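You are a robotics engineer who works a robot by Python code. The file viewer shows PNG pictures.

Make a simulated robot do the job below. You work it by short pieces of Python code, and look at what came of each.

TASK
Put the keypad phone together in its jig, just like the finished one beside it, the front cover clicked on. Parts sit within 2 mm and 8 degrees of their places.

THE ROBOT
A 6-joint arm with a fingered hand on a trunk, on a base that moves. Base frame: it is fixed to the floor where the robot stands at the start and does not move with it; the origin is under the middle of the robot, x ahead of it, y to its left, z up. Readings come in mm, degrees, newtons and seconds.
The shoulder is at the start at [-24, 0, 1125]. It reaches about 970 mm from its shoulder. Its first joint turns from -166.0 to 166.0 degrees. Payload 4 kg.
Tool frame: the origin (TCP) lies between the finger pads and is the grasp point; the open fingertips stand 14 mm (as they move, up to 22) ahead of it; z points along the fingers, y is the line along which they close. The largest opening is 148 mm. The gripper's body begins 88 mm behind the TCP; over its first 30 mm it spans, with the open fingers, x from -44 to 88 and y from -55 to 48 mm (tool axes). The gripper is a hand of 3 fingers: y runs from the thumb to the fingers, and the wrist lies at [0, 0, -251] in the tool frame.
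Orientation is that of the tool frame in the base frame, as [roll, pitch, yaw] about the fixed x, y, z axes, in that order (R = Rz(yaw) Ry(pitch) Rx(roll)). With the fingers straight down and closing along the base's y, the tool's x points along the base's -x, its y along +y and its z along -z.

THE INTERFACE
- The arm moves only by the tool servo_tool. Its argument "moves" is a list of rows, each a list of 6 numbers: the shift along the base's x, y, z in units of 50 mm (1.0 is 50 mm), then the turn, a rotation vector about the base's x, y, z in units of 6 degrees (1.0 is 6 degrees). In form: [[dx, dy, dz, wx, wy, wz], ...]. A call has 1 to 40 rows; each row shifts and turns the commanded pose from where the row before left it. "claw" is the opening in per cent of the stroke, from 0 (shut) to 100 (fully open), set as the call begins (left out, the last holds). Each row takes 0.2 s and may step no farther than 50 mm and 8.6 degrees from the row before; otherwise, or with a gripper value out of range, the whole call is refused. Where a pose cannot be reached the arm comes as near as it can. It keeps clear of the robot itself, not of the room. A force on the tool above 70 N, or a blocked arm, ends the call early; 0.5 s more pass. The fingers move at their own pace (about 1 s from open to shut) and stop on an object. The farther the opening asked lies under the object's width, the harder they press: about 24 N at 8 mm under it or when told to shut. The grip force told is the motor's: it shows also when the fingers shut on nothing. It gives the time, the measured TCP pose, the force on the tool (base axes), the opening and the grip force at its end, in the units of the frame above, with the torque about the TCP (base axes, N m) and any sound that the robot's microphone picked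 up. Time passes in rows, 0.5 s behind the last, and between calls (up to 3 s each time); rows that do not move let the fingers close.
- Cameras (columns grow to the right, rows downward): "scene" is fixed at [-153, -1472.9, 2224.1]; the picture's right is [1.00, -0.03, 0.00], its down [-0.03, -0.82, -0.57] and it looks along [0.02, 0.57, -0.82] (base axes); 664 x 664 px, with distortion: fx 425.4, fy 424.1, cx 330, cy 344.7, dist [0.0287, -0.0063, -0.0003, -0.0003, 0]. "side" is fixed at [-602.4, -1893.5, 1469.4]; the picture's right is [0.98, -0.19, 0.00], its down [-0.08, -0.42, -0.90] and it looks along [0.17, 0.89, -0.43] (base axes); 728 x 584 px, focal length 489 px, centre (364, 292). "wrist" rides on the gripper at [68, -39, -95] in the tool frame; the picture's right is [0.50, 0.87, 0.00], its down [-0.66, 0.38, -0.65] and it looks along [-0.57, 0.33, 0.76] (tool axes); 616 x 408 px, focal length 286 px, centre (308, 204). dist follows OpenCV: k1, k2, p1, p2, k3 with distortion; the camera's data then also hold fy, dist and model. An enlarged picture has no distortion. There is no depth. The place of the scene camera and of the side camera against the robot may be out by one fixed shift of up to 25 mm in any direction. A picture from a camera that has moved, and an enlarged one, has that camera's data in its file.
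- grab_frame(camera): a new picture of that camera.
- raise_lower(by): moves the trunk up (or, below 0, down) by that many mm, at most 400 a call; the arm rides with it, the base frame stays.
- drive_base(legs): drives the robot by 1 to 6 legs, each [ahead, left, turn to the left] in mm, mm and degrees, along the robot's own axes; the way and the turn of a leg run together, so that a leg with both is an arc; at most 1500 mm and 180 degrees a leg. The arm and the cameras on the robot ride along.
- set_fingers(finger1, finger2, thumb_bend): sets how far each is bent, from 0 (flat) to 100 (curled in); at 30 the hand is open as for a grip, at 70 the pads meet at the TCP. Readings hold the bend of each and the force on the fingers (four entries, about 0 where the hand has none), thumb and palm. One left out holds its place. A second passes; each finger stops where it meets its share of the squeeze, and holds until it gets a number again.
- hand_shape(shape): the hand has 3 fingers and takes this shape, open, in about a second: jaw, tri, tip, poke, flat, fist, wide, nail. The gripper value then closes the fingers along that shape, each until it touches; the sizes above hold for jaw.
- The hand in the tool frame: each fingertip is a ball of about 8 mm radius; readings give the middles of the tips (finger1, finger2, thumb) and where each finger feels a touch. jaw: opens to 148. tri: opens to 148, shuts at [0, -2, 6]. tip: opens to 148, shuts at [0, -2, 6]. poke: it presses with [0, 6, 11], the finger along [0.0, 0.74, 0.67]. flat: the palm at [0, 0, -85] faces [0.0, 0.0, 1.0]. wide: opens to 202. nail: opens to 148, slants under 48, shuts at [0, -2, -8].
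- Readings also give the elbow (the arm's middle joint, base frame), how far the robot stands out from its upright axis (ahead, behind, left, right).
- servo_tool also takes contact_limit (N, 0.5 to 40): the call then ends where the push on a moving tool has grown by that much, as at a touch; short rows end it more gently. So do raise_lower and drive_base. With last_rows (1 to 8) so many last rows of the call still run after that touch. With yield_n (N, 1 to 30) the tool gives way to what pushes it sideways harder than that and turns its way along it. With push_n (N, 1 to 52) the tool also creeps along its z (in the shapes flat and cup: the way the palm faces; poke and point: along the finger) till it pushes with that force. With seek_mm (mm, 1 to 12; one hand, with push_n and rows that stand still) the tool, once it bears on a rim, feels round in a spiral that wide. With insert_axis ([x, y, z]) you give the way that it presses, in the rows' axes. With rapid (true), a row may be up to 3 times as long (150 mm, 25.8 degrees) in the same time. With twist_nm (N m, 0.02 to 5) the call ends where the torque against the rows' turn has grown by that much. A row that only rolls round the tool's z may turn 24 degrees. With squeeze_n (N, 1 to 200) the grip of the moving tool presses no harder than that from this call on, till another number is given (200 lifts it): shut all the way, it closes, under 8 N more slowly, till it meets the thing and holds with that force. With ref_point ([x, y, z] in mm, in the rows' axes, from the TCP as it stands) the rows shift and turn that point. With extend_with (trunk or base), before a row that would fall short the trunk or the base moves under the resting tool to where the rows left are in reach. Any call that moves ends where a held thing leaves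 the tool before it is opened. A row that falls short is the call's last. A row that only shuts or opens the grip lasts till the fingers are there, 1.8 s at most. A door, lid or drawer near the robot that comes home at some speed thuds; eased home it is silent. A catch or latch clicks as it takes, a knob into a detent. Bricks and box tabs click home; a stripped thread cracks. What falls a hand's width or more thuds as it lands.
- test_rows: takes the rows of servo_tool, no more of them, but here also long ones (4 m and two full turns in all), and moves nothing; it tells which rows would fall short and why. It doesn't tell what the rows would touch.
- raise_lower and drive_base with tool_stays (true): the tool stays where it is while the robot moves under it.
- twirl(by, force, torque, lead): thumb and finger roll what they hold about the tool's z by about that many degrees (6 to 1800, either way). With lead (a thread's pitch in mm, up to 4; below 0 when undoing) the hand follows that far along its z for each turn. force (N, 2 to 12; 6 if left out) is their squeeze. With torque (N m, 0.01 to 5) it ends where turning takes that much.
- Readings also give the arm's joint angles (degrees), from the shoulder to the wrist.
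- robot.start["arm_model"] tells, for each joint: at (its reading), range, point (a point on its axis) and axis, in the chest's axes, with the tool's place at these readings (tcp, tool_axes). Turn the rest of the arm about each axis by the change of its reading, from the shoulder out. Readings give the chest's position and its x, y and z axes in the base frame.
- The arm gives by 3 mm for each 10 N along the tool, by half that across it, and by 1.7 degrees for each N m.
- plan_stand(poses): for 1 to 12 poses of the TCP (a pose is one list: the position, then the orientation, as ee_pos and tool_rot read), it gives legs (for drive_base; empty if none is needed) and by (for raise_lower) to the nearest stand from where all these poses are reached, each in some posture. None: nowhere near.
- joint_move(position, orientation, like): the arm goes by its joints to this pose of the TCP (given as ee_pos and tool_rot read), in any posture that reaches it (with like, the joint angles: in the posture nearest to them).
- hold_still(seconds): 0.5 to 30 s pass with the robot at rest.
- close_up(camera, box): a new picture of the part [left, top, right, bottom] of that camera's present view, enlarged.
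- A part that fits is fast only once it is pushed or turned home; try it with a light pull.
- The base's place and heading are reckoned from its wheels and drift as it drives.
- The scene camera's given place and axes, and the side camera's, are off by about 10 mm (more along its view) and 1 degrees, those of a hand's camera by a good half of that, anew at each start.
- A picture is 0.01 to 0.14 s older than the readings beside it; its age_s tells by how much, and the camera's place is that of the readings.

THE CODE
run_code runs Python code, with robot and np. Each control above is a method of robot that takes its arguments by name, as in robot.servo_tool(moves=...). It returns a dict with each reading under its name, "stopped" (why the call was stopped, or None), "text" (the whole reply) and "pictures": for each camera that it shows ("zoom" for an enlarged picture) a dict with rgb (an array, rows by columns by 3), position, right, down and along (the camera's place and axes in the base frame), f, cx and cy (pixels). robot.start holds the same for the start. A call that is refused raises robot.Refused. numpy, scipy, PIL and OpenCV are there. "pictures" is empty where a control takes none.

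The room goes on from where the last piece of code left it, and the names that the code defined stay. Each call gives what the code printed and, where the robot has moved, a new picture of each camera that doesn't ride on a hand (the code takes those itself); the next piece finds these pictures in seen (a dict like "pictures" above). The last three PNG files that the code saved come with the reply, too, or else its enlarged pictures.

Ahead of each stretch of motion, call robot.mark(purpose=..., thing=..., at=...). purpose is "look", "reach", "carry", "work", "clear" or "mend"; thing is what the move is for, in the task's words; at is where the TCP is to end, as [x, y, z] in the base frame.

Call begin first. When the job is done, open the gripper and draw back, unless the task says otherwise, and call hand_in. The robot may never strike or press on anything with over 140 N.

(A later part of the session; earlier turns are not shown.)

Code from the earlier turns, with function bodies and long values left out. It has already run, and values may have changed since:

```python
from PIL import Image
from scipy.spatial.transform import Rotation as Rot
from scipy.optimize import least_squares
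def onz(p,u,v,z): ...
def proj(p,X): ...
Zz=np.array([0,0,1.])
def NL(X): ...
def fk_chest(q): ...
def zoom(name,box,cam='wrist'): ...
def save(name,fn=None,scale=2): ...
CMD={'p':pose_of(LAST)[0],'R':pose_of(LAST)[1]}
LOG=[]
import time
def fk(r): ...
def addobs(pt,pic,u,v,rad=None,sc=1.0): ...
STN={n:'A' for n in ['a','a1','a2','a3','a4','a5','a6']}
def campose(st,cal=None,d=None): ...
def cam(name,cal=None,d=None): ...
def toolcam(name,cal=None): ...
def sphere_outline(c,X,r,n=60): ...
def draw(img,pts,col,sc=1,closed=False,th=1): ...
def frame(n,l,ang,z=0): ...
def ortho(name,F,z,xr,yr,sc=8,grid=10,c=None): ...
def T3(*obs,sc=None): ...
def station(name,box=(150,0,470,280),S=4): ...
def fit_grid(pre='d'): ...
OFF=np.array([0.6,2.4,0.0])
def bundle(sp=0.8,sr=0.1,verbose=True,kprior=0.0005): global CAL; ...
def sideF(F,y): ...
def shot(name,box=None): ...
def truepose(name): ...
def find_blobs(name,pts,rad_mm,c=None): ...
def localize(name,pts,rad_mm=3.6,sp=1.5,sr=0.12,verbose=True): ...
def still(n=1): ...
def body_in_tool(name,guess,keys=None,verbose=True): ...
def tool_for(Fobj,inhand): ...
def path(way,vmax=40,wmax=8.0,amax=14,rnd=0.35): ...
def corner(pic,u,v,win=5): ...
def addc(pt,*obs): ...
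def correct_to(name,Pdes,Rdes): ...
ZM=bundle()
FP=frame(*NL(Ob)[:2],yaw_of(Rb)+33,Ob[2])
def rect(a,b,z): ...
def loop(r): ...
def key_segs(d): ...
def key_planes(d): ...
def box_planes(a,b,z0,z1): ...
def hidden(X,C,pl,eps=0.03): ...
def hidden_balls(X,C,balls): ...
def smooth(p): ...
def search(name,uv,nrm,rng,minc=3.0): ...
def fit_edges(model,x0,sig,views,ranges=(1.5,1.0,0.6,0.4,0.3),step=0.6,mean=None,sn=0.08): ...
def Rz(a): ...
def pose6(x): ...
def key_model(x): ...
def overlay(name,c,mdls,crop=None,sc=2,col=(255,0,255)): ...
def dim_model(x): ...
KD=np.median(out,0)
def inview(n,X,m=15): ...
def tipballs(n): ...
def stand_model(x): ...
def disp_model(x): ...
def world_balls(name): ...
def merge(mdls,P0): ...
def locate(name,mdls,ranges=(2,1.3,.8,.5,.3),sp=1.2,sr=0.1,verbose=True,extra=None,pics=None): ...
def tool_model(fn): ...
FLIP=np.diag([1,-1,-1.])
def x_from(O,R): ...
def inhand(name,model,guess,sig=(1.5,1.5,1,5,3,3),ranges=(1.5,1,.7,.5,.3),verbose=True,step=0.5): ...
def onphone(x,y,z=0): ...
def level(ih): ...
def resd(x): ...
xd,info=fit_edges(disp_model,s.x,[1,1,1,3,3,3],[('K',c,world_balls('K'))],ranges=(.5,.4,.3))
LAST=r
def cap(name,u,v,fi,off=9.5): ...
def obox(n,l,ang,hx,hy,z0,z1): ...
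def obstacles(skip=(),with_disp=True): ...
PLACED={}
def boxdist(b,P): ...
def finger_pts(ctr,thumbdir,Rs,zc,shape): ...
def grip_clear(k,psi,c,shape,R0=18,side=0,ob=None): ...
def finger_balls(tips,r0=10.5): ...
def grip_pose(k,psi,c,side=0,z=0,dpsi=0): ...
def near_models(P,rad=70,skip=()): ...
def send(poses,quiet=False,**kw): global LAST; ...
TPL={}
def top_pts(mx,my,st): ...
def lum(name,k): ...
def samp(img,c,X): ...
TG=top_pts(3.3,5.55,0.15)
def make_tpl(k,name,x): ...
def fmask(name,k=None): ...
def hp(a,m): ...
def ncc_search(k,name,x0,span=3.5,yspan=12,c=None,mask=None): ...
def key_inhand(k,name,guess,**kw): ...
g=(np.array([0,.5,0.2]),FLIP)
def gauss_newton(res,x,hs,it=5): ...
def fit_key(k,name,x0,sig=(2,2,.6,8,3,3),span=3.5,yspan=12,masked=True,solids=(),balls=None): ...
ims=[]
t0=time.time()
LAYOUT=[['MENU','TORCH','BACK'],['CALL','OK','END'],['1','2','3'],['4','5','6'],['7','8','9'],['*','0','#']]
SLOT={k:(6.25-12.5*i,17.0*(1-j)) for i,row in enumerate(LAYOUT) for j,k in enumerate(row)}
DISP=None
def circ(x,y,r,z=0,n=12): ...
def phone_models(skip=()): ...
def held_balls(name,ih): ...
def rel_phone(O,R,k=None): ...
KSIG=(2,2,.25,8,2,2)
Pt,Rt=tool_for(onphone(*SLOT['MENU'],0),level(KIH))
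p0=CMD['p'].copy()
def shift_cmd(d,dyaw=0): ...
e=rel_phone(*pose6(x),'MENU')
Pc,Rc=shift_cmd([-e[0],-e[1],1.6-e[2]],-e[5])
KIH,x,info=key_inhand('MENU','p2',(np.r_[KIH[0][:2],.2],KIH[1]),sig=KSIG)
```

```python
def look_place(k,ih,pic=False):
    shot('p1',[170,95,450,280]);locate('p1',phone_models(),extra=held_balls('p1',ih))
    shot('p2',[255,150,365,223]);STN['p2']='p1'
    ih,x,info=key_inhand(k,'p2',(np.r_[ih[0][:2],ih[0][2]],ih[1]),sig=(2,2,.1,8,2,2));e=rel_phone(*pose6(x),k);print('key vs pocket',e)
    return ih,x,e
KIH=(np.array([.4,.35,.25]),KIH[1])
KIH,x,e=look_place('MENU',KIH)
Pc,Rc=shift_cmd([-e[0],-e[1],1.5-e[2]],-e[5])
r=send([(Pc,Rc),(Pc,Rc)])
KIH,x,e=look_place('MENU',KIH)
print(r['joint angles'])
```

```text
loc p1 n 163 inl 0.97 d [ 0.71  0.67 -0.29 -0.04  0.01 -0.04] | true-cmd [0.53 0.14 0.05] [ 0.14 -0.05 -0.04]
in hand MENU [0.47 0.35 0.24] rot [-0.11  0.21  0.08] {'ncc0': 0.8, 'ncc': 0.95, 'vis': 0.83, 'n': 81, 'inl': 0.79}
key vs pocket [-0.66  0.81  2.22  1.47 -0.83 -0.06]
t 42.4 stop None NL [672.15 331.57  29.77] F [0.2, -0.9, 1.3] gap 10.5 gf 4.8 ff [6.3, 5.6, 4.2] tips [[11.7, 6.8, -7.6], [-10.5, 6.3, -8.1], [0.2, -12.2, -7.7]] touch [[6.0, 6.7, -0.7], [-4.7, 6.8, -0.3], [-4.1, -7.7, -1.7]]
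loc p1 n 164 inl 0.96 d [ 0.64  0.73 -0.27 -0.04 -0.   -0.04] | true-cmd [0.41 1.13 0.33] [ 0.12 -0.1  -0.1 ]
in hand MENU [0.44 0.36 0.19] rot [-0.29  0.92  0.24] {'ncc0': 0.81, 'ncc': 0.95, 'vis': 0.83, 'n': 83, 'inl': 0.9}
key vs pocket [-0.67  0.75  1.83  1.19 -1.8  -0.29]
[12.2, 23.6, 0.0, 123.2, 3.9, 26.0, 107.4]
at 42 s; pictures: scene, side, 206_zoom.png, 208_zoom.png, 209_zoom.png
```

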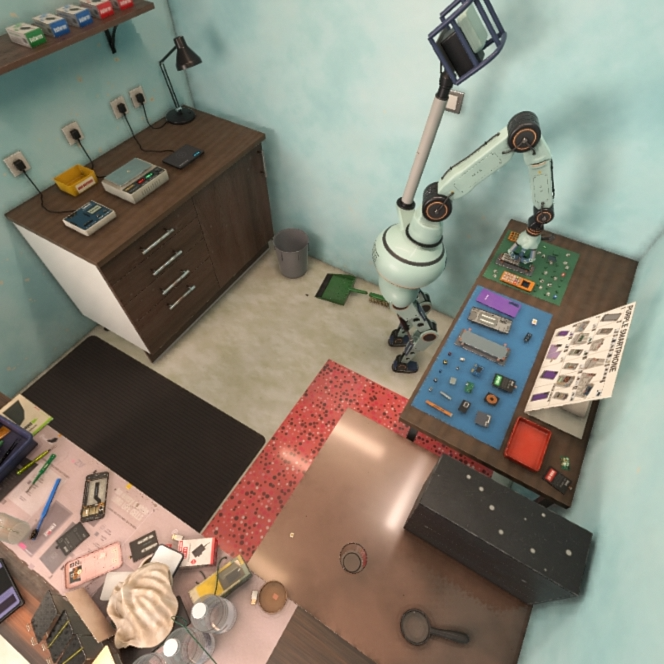

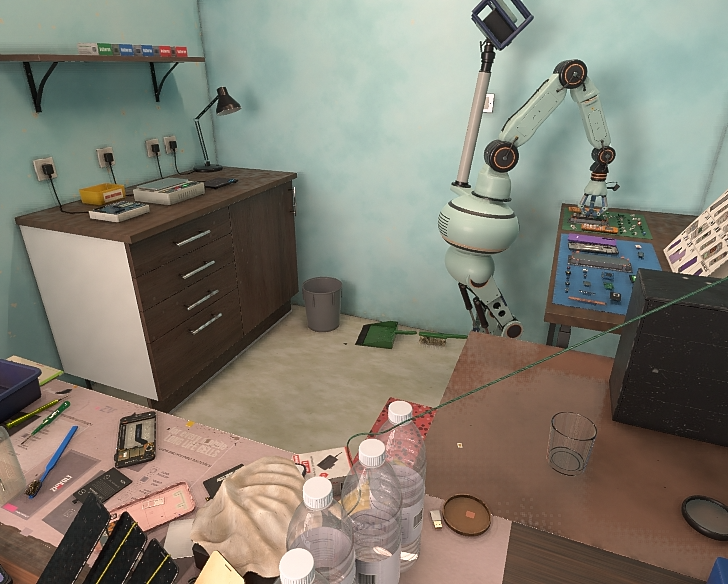

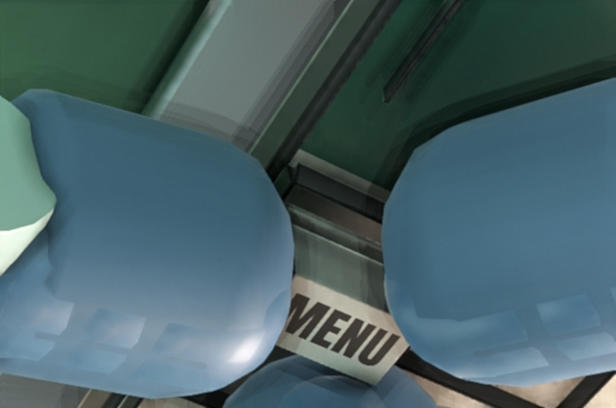

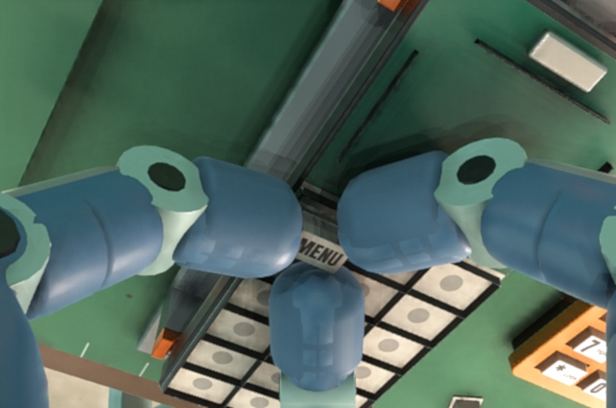

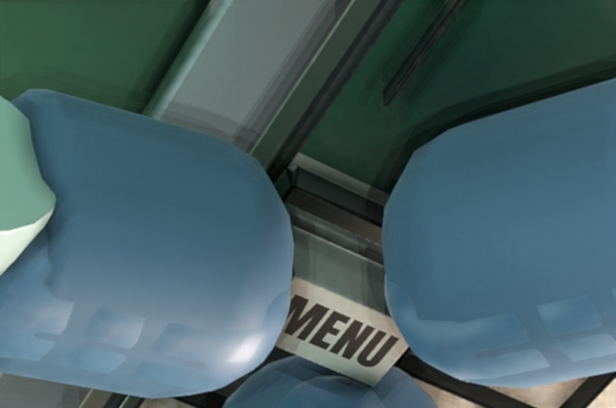

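```python
def ik(P,R,r):
    Pc=np.array(r['chest position']);Rc=np.array(r['chest axes']).T;q0=np.array(r['joint angles'])
    def f(q6):
        q=np.r_[q6[:2],0,q6[2:]];p,Rr,_=fk_chest(q)
        return np.r_[Rc@p+Pc-P,Rot.from_matrix(Rc@Rr@R.T).as_rotvec()*300]
    s=least_squares(f,np.delete(q0,2));return s.x
prev=None
for i,((P,R),kw,r) in enumerate(LOG):
    if r['stopped']: prev=None;continue
    Pc=P-(OFF if i>=3 else 0)
    qc=ik(Pc,R,r);q=np.delete(np.array(r['joint angles']),2)
    print(i,'fk-cmd',fk(r)[0]-Pc,'dq cmd',(qc-prev).round(1) if prev is not None else None,'q-qc',(q-qc).round(2),r['chest position'],list(kw))
    prev=qc
```

```text
0 fk-cmd [-0.44  1.08  0.49] dq cmd None q-qc [-0.12 -0.08  0.    0.03  0.17  0.32] [312.7, -2.2, 1129.4] []
1 fk-cmd [ 0.34 -0.98 -0.81] dq cmd [-13.3  17.4 -13.5  -2.1  -4.2  89.4] q-qc [-0.02  0.12 -0.03 -0.35 -0.08  0.41] [312.8, -2.1, 1129.4] []
2 fk-cmd [-0.4  -0.89  1.94] dq cmd [  0.1   3.6  12.8   0.2 -16.4  71.7] q-qc [ 0.2  -0.28  0.03  0.26  0.24 -0.27] [312.6, -2.0, 1129.4] ['claw']
3 fk-cmd [-1.   -0.86  0.63] dq cmd [ 0.2  7.5  0.3  0.2 -7.9 -0.2] q-qc [ 0.22 -0.13  0.11  0.42  0.12 -0.77] [312.7, -2.1, 1129.4] []
4 fk-cmd [-1.   -1.05  0.68] dq cmd [-0.  0. -0. -0. -0. -0.] q-qc [ 0.22 -0.14  0.11  0.32  0.12 -0.77] [312.7, -2.1, 1129.4] ['claw', 'squeeze_n']
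5 fk-cmd [-1.   -1.05  0.68] dq cmd [ 0. -0.  0.  0. -0.  0.] q-qc [ 0.22 -0.14  0.11  0.32  0.12 -0.77] [312.7, -2.1, 1129.4] []
6 fk-cmd [-1.5  -0.74  0.39] dq cmd [ 14.8  -5.6   5.7   8.6  -0.1 -24.6] q-qc [ 0.14 -0.16  0.23 -0.06 -0.07 -0.08] [312.8, -2.1, 1129.4] []
7 fk-cmd [-0.95 -1.16  1.66] dq cmd [ 0.   2.2 -0.5  0.6 -0.9 -0.7] q-qc [ 0.23 -0.29  0.13  0.05  0.15 -0.21] [312.7, -2.1, 1129.4] []
8 fk-cmd [-0.7  -0.45  0.46] dq cmd [-0.5 -5.4 -2.3 -5.8  7.3  4. ] q-qc [ 0.13 -0.07  0.01  0.12  0.16 -0.1 ] [312.7, -2.2, 1129.4] ['claw']
9 fk-cmd [0.4  0.91 0.11] dq cmd [-14.1  25.3 -43.5  -3.7  17.7  15.6] q-qc [-0.    0.09 -0.21  0.27  0.22 -0.19] [312.7, -2.1, 1129.4] ['claw']
10 fk-cmd [-0.53 -0.45  0.4 ] dq cmd [ 0.   1.7  0.3 -0.4 -2.   0.1] q-qc [ 0.06 -0.08  0.1   0.07  0.02 -0.04] [312.7, -2.1, 1129.4] []
11 fk-cmd [-0.51 -0.45  0.47] dq cmd [-0.  0. -0. -0.  0.  0.] q-qc [ 0.06 -0.09  0.1   0.07  0.02 -0.04] [312.7, -2.1, 1129.4] ['claw', 'squeeze_n']
13 fk-cmd [-0.14 -0.24 -0.08] dq cmd None q-qc [ 0.05  0.03 -0.05  0.09  0.1  -0.16] [312.6, -2.1, 1129.4] ['claw']
14 fk-cmd [-0.12  0.2  -0.04] dq cmd [  2.3  -2.7  11.7   1.   -8.7 -27.5] q-qc [-0.06 -0.05  0.12 -0.16 -0.16  0.27] [312.8, -2.1, 1129.4] []
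15 fk-cmd [-1.03  0.45 -0.53] dq cmd [ 0.1  2.   0.   0.2 -1.9 -0.4] q-qc [-0.11 -0.16  0.5  -0.26 -0.61  0.47] [312.7, -2.1, 1129.4] []
16 fk-cmd [-0.74  0.3  -3.73] dq cmd [-0. -0.  0. -0. -0.  0.] q-qc [-0.11  0.24  0.4  -0.26 -0.91  0.47] [312.7, -2.1, 1129.4] ['push_n']
17 fk-cmd [-0.48  0.22  1.1 ] dq cmd [-0.   0.6 -0.1  0.  -0.5 -0. ] q-qc [-0.09 -0.34  0.49 -0.28 -0.53  0.48] [312.5, -2.1, 1129.4] ['claw', 'squeeze_n', 'push_n']
18 fk-cmd [-0.18 -0.47 -0.48] dq cmd [ 0.  -1.2  0.1 -0.   1.1  0. ] q-qc [-0.02 -0.07  0.29 -0.23 -0.48  0.45] [312.6, -2.1, 1129.4] []
19 fk-cmd [ 0.06  0.47 -0.5 ] dq cmd [ 0. -0.  0.  0. -0. -0.] q-qc [-0.12 -0.06  0.26 -0.23 -0.47  0.45] [312.7, -2.1, 1129.4] []
20 fk-cmd [ 0.12 -1.14  0.07] dq cmd [  3.3 -13.   21.9   1.5  -8.9  20.8] q-qc [ 0.22  0.06 -0.13  0.29  0.16 -0.44] [312.7, -2.1, 1129.4] []
21 fk-cmd [0.39 0.06 0.73] dq cmd [-0.1  0.6  0.2  0.1 -0.8  0. ] q-qc [ 0.05 -0.04 -0.14  0.22  0.27 -0.27] [312.7, -2.1, 1129.4] []
22 fk-cmd [-0.74  1.24  0.46] dq cmd [ 0.1  0.1 -0.1  0.  -0.1 -0.2] q-qc [-0.08 -0.08  0.04  0.18  0.23 -0.03] [312.6, -2.1, 1129.4] []
at 42 s; pictures: none, as the robot has not moved
```

```python
def creep(d,dyaw=0,v=0.25,nmin=2,tail=1):
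    p0,R0=CMD['p'].copy(),CMD['R'].copy();dw=FP[1]@np.array(d,float)
    n=max(nmin,int(np.ceil(np.linalg.norm(dw[:2])/v)))
    return [(p0+dw*s,Rz(dyaw*s)@R0) for s in np.r_[np.arange(1,n+1)/n,np.ones(tail)]]
r=send(creep([-e[0],-e[1],0.25]))
KIH,x,e=look_place('MENU',KIH)
```

```text
t 43.7 stop None NL [670.95 331.03  29.07] F [-0.1, -0.4, -0.4] gap 10.6 gf 5.1 ff [5.0, 5.2, 4.0] tips [[11.7, 6.8, -7.6], [-10.5, 6.3, -8.1], [0.2, -12.2, -7.7]] touch [[6.5, 7.2, -1.1], [-4.4, 6.5, -0.7], [-3.1, -7.6, -2.6]]
loc p1 n 166 inl 0.96 d [-0.08 -0.35 -1.12 -0.07 -0.06 -0.03] | true-cmd [-0.68  0.38  0.13] [ 0.15  0.05 -0.12]
in hand MENU [0.42 0.24 0.16] rot [-0.32  0.11  0.06] {'ncc0': 0.81, 'ncc': 0.96, 'vis': 0.84, 'n': 86, 'inl': 0.89}
key vs pocket [-0.52 -1.1   1.91  0.81 -1.77 -0.36]
at 44 s; pictures: scene, side, 212_zoom.png, 213_zoom.png
```

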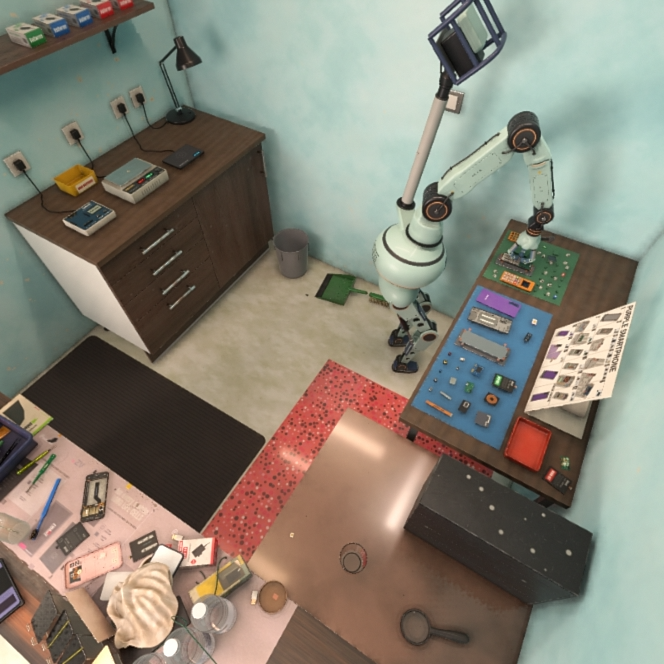

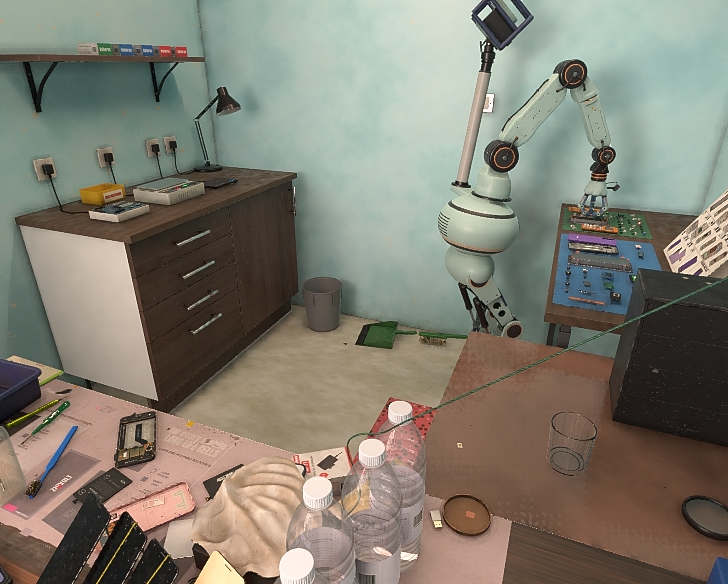

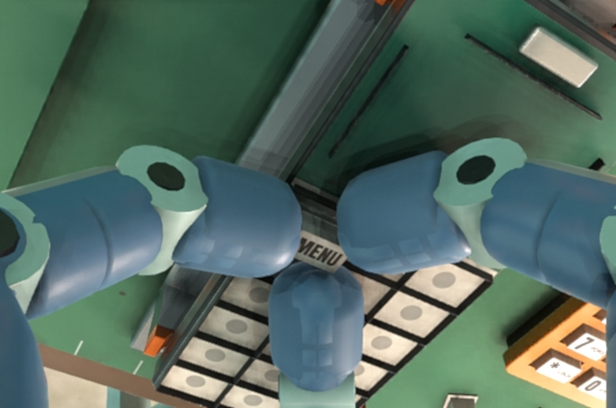

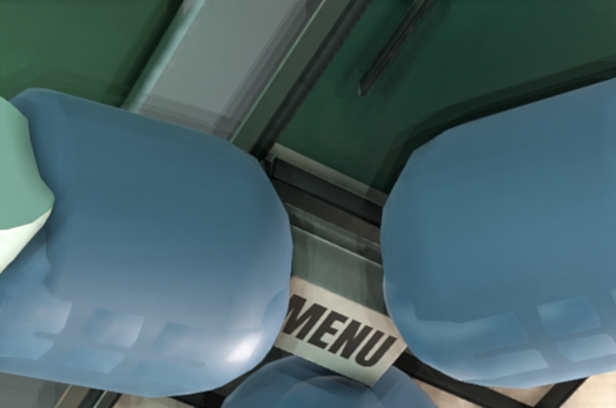

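```python
def quick(k,ih):
    shot('p1',[170,95,450,280]);locate('p1',phone_models(),extra=held_balls('p1',ih),verbose=False)
    P,R=truepose('p1');e=rel_phone(P+R@ih[0],R@ih[1],k)
    print('   e',e,'true-cmd (phone axes)',FP[1].T@(P-CMD['p']),Rot.from_matrix(R@CMD['R'].T).as_rotvec(degrees=True),'q',LAST['joint angles'],'read',LAST['ee_pos'])
    return e
e=quick('MENU',KIH)
for i in range(4):
    d=np.array([-e[0],-e[1],0]);n=np.linalg.norm(d)
    if n<0.3: break
    d*=min(1,0.3/n);print('step',d)
    r=send(creep(d,nmin=1,v=1,tail=0),quiet=True)
    e=quick('MENU',KIH)
```

```text
e [-0.52 -1.1   1.91  0.81 -1.77 -0.36] true-cmd (phone axes) [-0.78 -0.05  0.13] [ 0.15  0.05 -0.12] q [12.5, 23.5, 0.0, 123.2, 4.0, 26.0, 107.0] read [742.4, -90.0, 880.8]
step [0.13 0.27 0.  ]
   e [ 0.23 -0.56  1.76  0.76 -1.84 -0.28] true-cmd (phone axes) [-0.16  0.22 -0.02] [ 0.07  0.02 -0.04] q [12.5, 23.6, 0.0, 123.1, 4.0, 26.1, 107.1] read [743.1, -89.3, 881.5]
step [-0.11  0.28  0.  ]
   e [-0.1   0.09  1.7   0.77 -1.89 -0.25] true-cmd (phone axes) [-0.37  0.59 -0.08] [ 0.05 -0.02 -0.02] q [12.3, 23.6, 0.0, 123.1, 3.9, 26.0, 107.3] read [742.7, -90.6, 881.1]
at 45 s; pictures: scene, side, 215_zoom.png, 217_zoom.png, 219_zoom.png
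```

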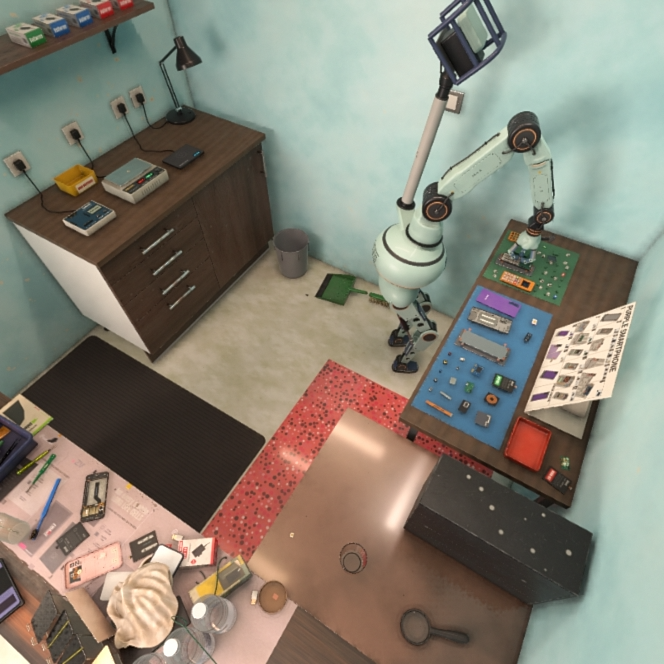

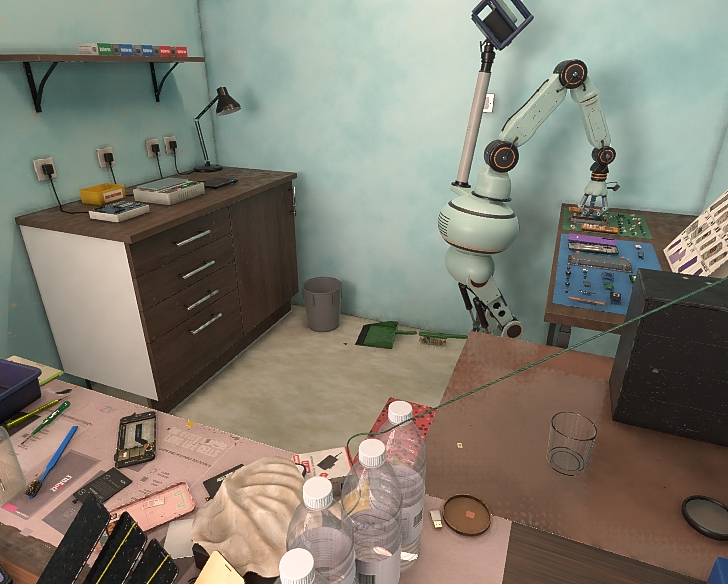

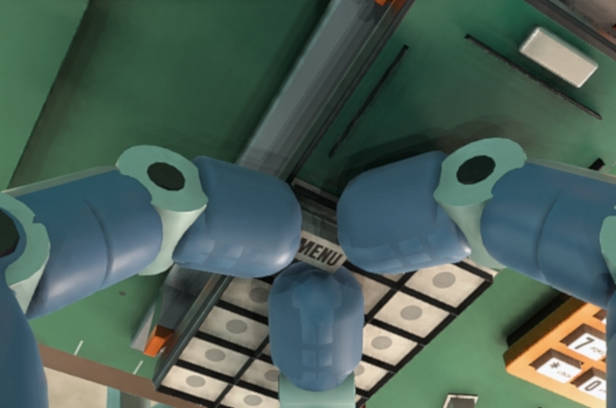

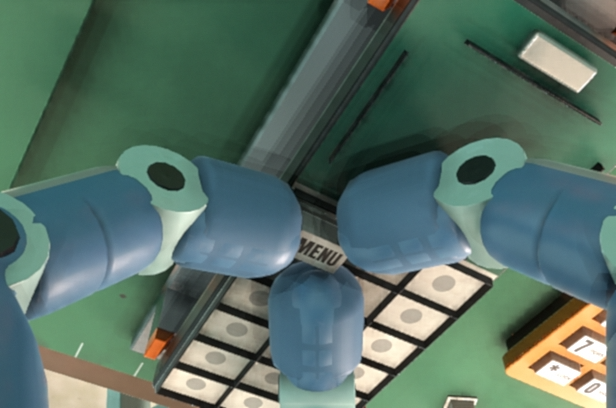

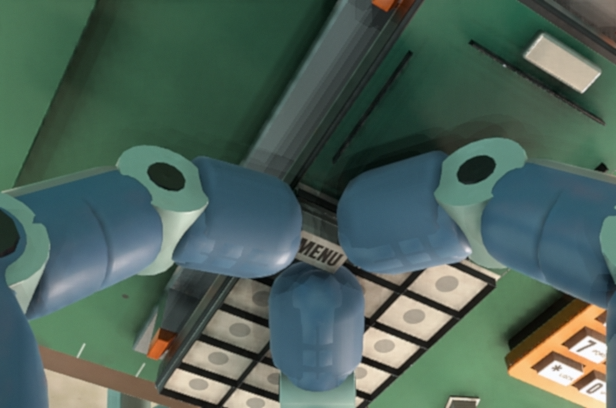

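```python
robot.mark(purpose='clear',thing='MENU key',at=(CMD['p']+Zz*20).tolist())
r=send(still(1),claw=15)
shot('p1',[170,95,450,280]);locate('p1',phone_models(skip=('MENU',)),extra=held_balls('p1',KIH))
P,R=truepose('p1');print(rel_phone(P+R@KIH[0],R@KIH[1],'MENU'))
shot('p2',[255,150,365,223]);STN['p2']='p1'
x,info=fit_key('MENU','p2',x_from(*onphone(*SLOT['MENU'],0)),sig=(2,2,.5,8,5,5));print(rel_phone(*pose6(x),'MENU'),info)
Image.fromarray(overlay('p2',cam('p2'),[key_model(x)],sc=2)).save('o1.png')
```

```text
t 45.8 stop None NL [671.23 330.97  29.27] F [-0.1, -0.24, 1.85] gap 22.2 gf 0.0 ff [0.2, 1.1, 0.0] tips [[16.7, 10.4, -8.0], [-15.8, 9.0, -8.8], [-0.6, -19.2, -7.7]] touch [None, [-15.6, 9.2, -0.8], None]
loc p1 n 199 inl 0.97 d [-0.46  0.64 -0.36 -0.02 -0.04 -0.08] | true-cmd [-0.07  1.05 -0.22] [ 0.07 -0.   -0.05]
[-0.36  0.34  1.56  0.77 -1.85 -0.28]
[-0.69 -0.25 -0.72  0.17 -0.69 -1.53] {'ncc0': 0.78, 'ncc': 0.96, 'vis': 1.0, 'n': 292, 'inl': 0.96}
at 46 s; pictures: scene, side, o1.png
```

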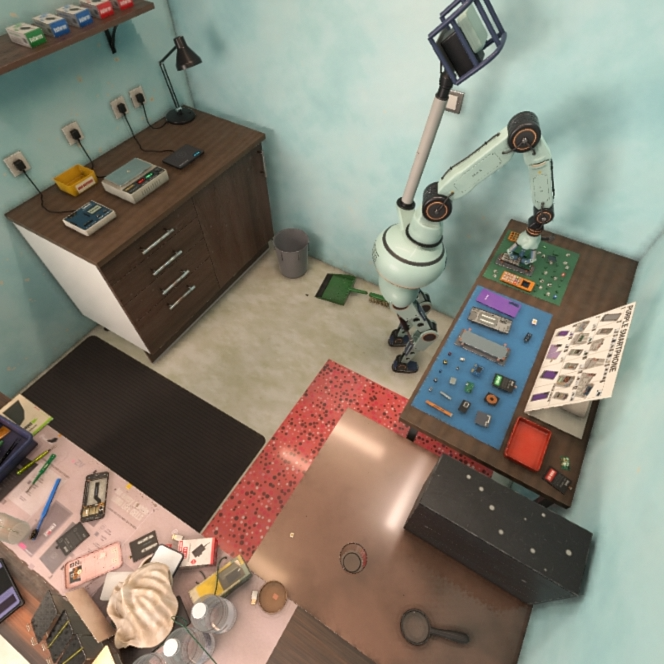

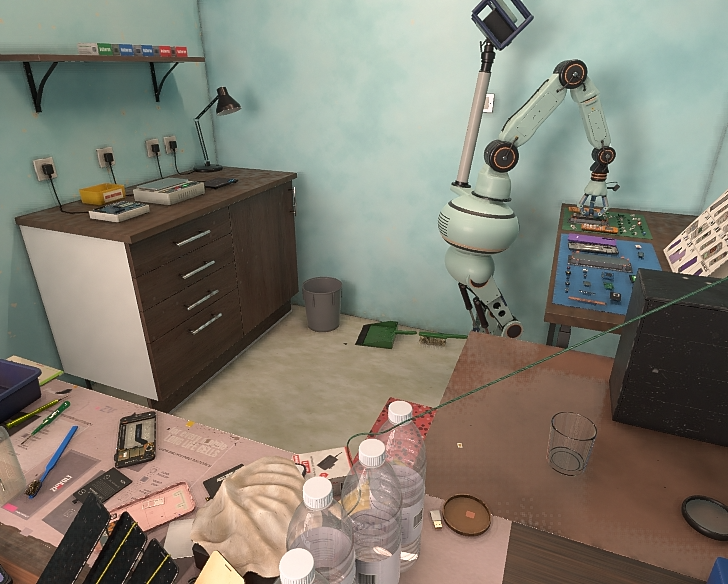

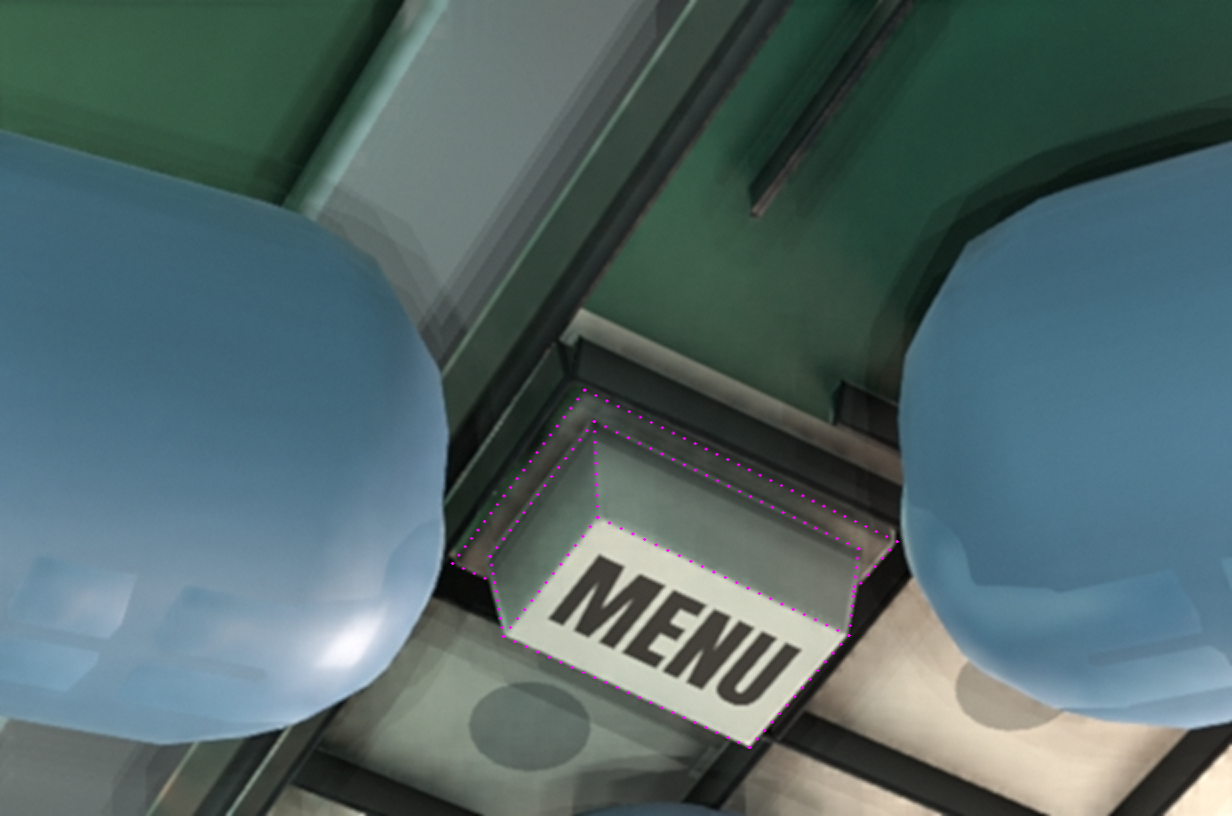

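```python
x,info=fit_key('MENU','p2',x_from(*onphone(*SLOT['MENU'],0)),sig=(2,2,.03,8,.3,.3));print(rel_phone(*pose6(x),'MENU'),info);PLACED['MENU']=x
print('display stand',[NL(onz(cam('K'),u,v,ZM+8))[:2] for u,v in [(327,17),(528,107),(481,268),(292,190)]])
O,R=pose6(xd)
DG=np.array([1.5,-2.0,2.4])   # display top centre in the tool's z-up frame is -DG
Pg=O+R@np.array([-1.5,-2.0,-2.4]);Rg=R@FLIP
robot.mark(purpose='mend',thing='display',at=Pg.tolist())
p0=CMD['p'].copy()
r=send(path([(p0+Zz*22,CMD['R']),(np.r_[Pg[:2],ZM+48]+np.r_[R[:2,2],0]*35,Rg),(Pg+R[:,2]*18,Rg)],vmax=35,amax=12),claw=32)
q=station('L',(130,40,490,300),S=3.5)
locate('L',[disp_model(xd)]+near_models(Pg,rad=80,skip=('BACK',)))
Image.fromarray(overlay('L',cam('L'),[disp_model(xd)]+near_models(Pg,rad=80),sc=1)).save('o1.png')
zoom('x1',[595,185,650,229],'side');save('x1',scale=1.3)
```

```text
[-0.21  0.09 -0.03  0.45 -0.56 -1.79] {'ncc0': 0.78, 'ncc': 0.97, 'vis': 1.0, 'n': 293, 'inl': 0.96}
display stand [array([811.51, 498.21]), array([815.64, 471.68]), array([793.86, 468.29]), array([789.89, 495.55])]
t 48.0 stop None NL [794.7  437.74  22.67] F [0.4, 0.8, -0.2] gap 48.4 gf 0.1 ff [0.0, 0.0, 0.0] tips [[27.3, 15.8, -8.0], [-28.7, 15.4, -8.5], [-0.1, -31.9, -8.1]] touch None
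loc L n 718 inl 0.76 d [ 0.43  1.29  0.15 -0.    0.   -0.02] | true-cmd [0.33 1.34 0.3 ] [ 0.03 -0.19 -0.09]
at 48 s; pictures: scene, side, o1.png, x1.png
```

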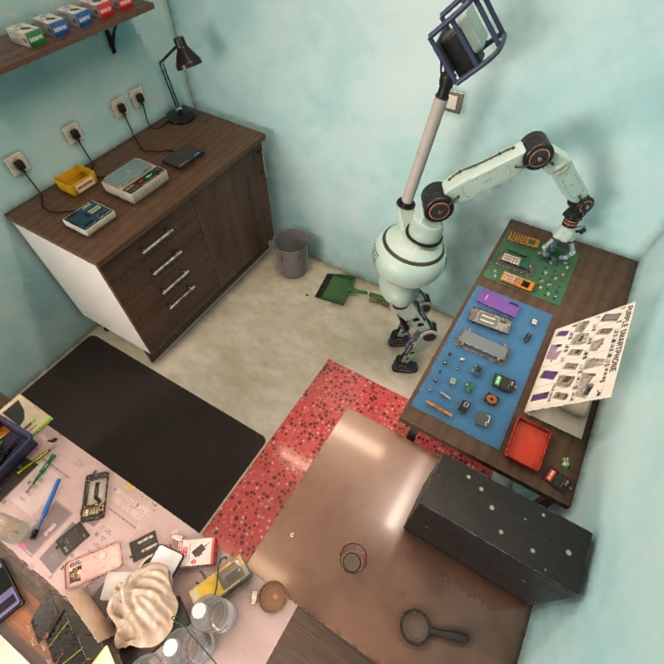

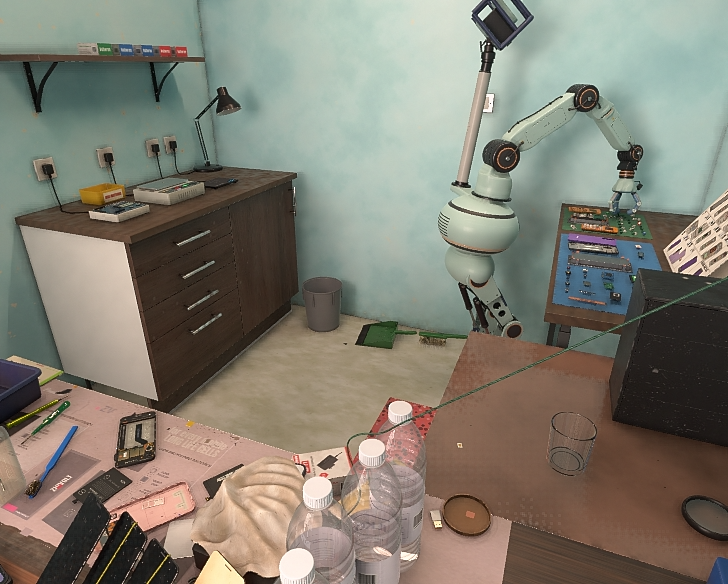

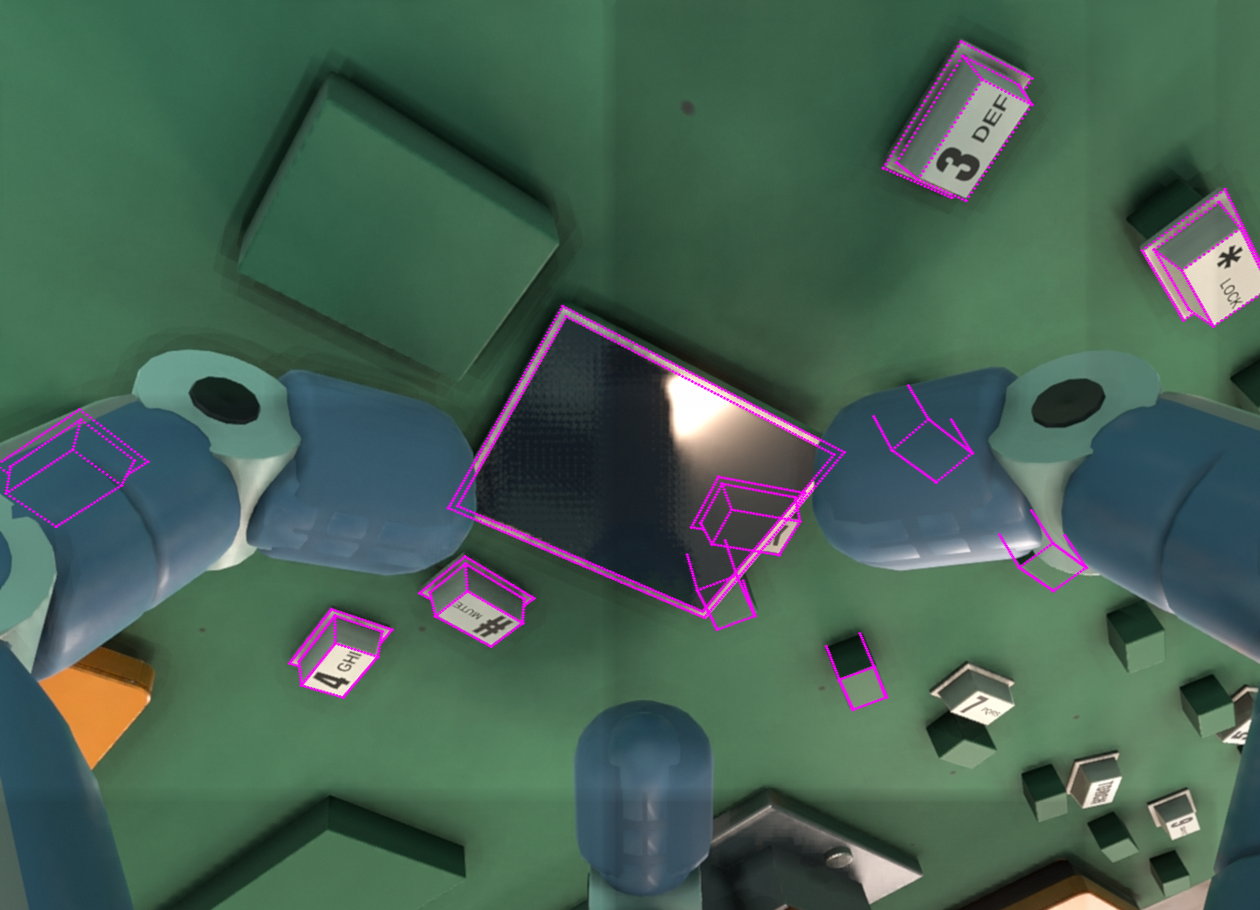

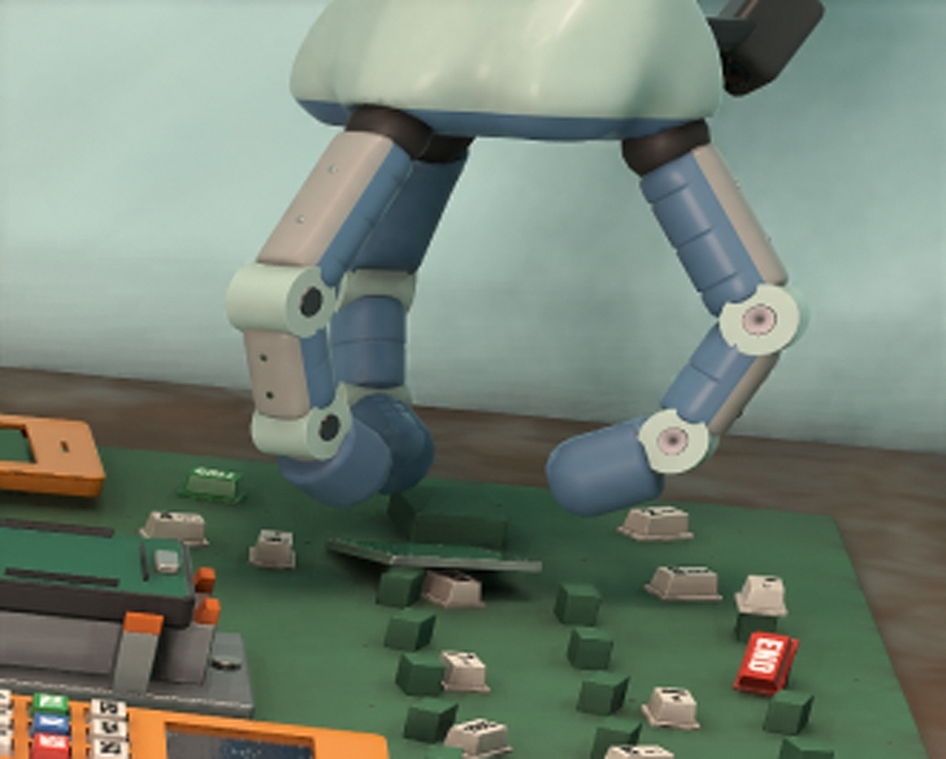

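```python
xd,info=fit_edges(disp_model,xd,[1,1,1,3,3,3],[(n,cam(n),world_balls(n)) for n in('K','L','n1') if n in STN],ranges=(.5,.4,.3));print(xd-[0,0,ZM,0,0,0],info['inl'])
O,R=pose6(xd)
Pg=O+R@np.array([-0.3,-2.0,-2.5]);Rg=pose6([0,0,0,xd[3],xd[4]+2.0,xd[5]])[1]@FLIP
print(NL(Pg)-[0,0,ZM],[NL(Pg+Rg@(np.array(t)+[0,0,8]))-[0,0,ZM] for t in LAST['fingertips']])
Pc,Rc=correct_to('L',Pg,Rg);Pc=Pc+np.array([0,0.8,0])
up=-Rg[:,2]
r=send([(Pc+up*h,Rc) for h in (13,7,3,1,0)])
shot('l2',[170,90,450,275]);locate('l2',[disp_model(xd)]+near_models(Pg,rad=80,skip=('BACK',)))
P,Rr=truepose('l2');print('display in tool',Rr.T@(O-P),[R.T@(P+Rr@(np.array(t)+[0,0,8])-O) for t in LAST['fingertips']])
save('l2')
```

```text
[795.53 437.2    6.43  15.3  -10.83   0.63] 0.68
[795.86 434.76   4.36] [array([826.32, 426.89,   6.48]), array([772.18, 412.62,   7.53]), array([787.41, 465.15,  -0.44])]
t 49.1 stop None NL [796.36 435.73   4.67] F [-0.5, 0.8, 1.3] gap 48.0 gf 0.1 ff [0.1, 0.1, 2.6] tips [[27.3, 15.8, -8.0], [-28.7, 15.4, -8.5], [0.2, -30.8, -8.7]] touch [None, None, [2.7, -32.0, -4.3]]
loc l2 n 593 inl 0.64 d [ 0.57  2.47  0.02 -0.1   0.16 -0.13] | true-cmd [0.18 1.97 0.19] [ 0.06 -0.33 -0.16]
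display in tool [ 0.88 -0.77 -2.34] [array([ 26.4 , -16.5 ,  -2.89]), array([-29.59, -16.05,  -2.49]), array([-0.64, 30.07, -0.55])]
at 49 s; pictures: scene, side, l2.png
```

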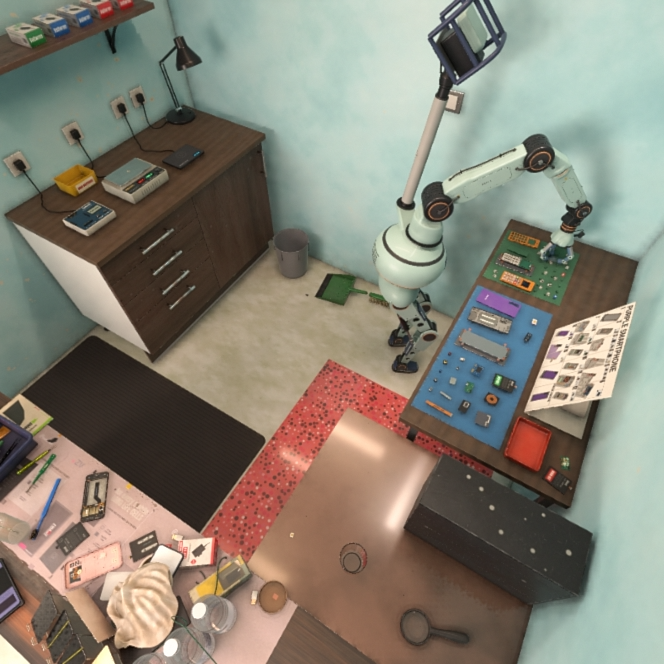

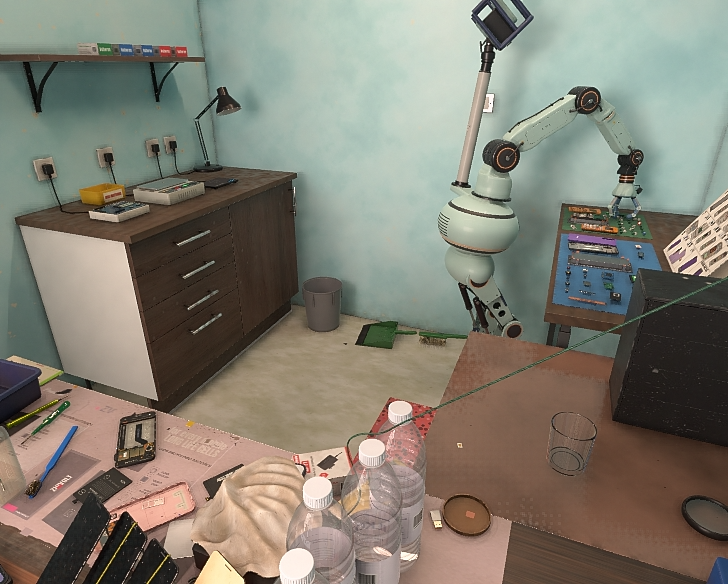

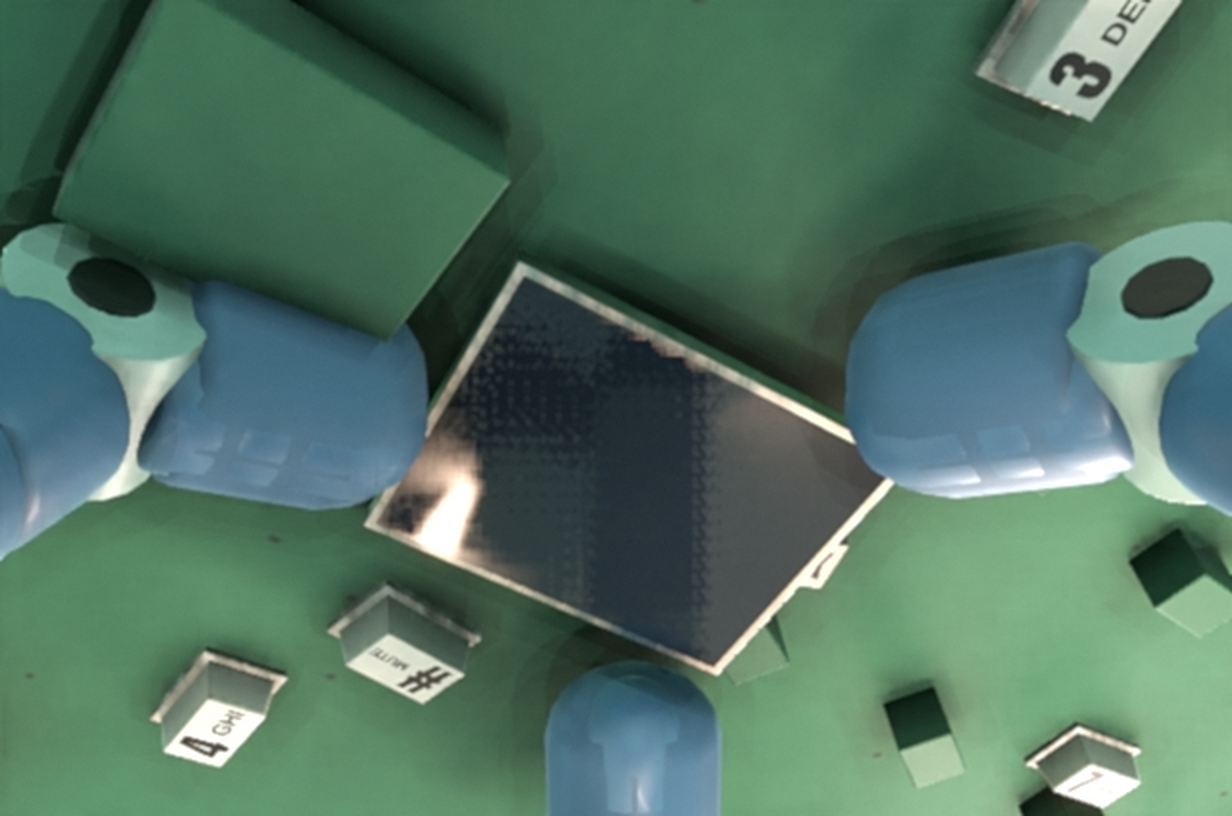

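```python
r=send(still(5),claw=0,squeeze_n=5)
shot('l3',[190,100,430,259]);locate('l3',near_models(Pg,rad=80,skip=('BACK',)))
DIH,x=inhand('l3',disp_model,(Rr.T@(O-P),Rr.T@R),ranges=(2.5,1.5,1,.7,.5,.3))
Image.fromarray(overlay('l3',cam('l3'),[disp_model(x)],sc=2)).save('o1.png')
```

```text
t 50.4 stop None NL [796.2  435.98   4.77] F [-0.24, 1.97, 2.68] gap 37.5 gf 5.1 ff [7.7, 5.8, 6.2] tips [[23.0, 12.8, -8.3], [-23.3, 12.1, -8.0], [1.0, -27.2, -8.0]] touch [[18.0, 14.5, -2.2], [-17.5, 14.0, -3.9], [-1.1, -23.7, -2.3]]
loc l3 n 268 inl 0.39 d [ 0.45  2.36  0.12 -0.06  0.02 -0.11] | true-cmd [0.01 2.25 0.35] [ 0.06 -0.45 -0.16]
in hand [-0.87  0.44 -0.55] rot [ 1.54 -2.22  1.26] up [ 0.04 -0.01 -1.  ] n 293 inl 0.82 sd [0.07 0.09 0.12 0.05 0.1  0.12]
at 50 s; pictures: scene, side, o1.png
```

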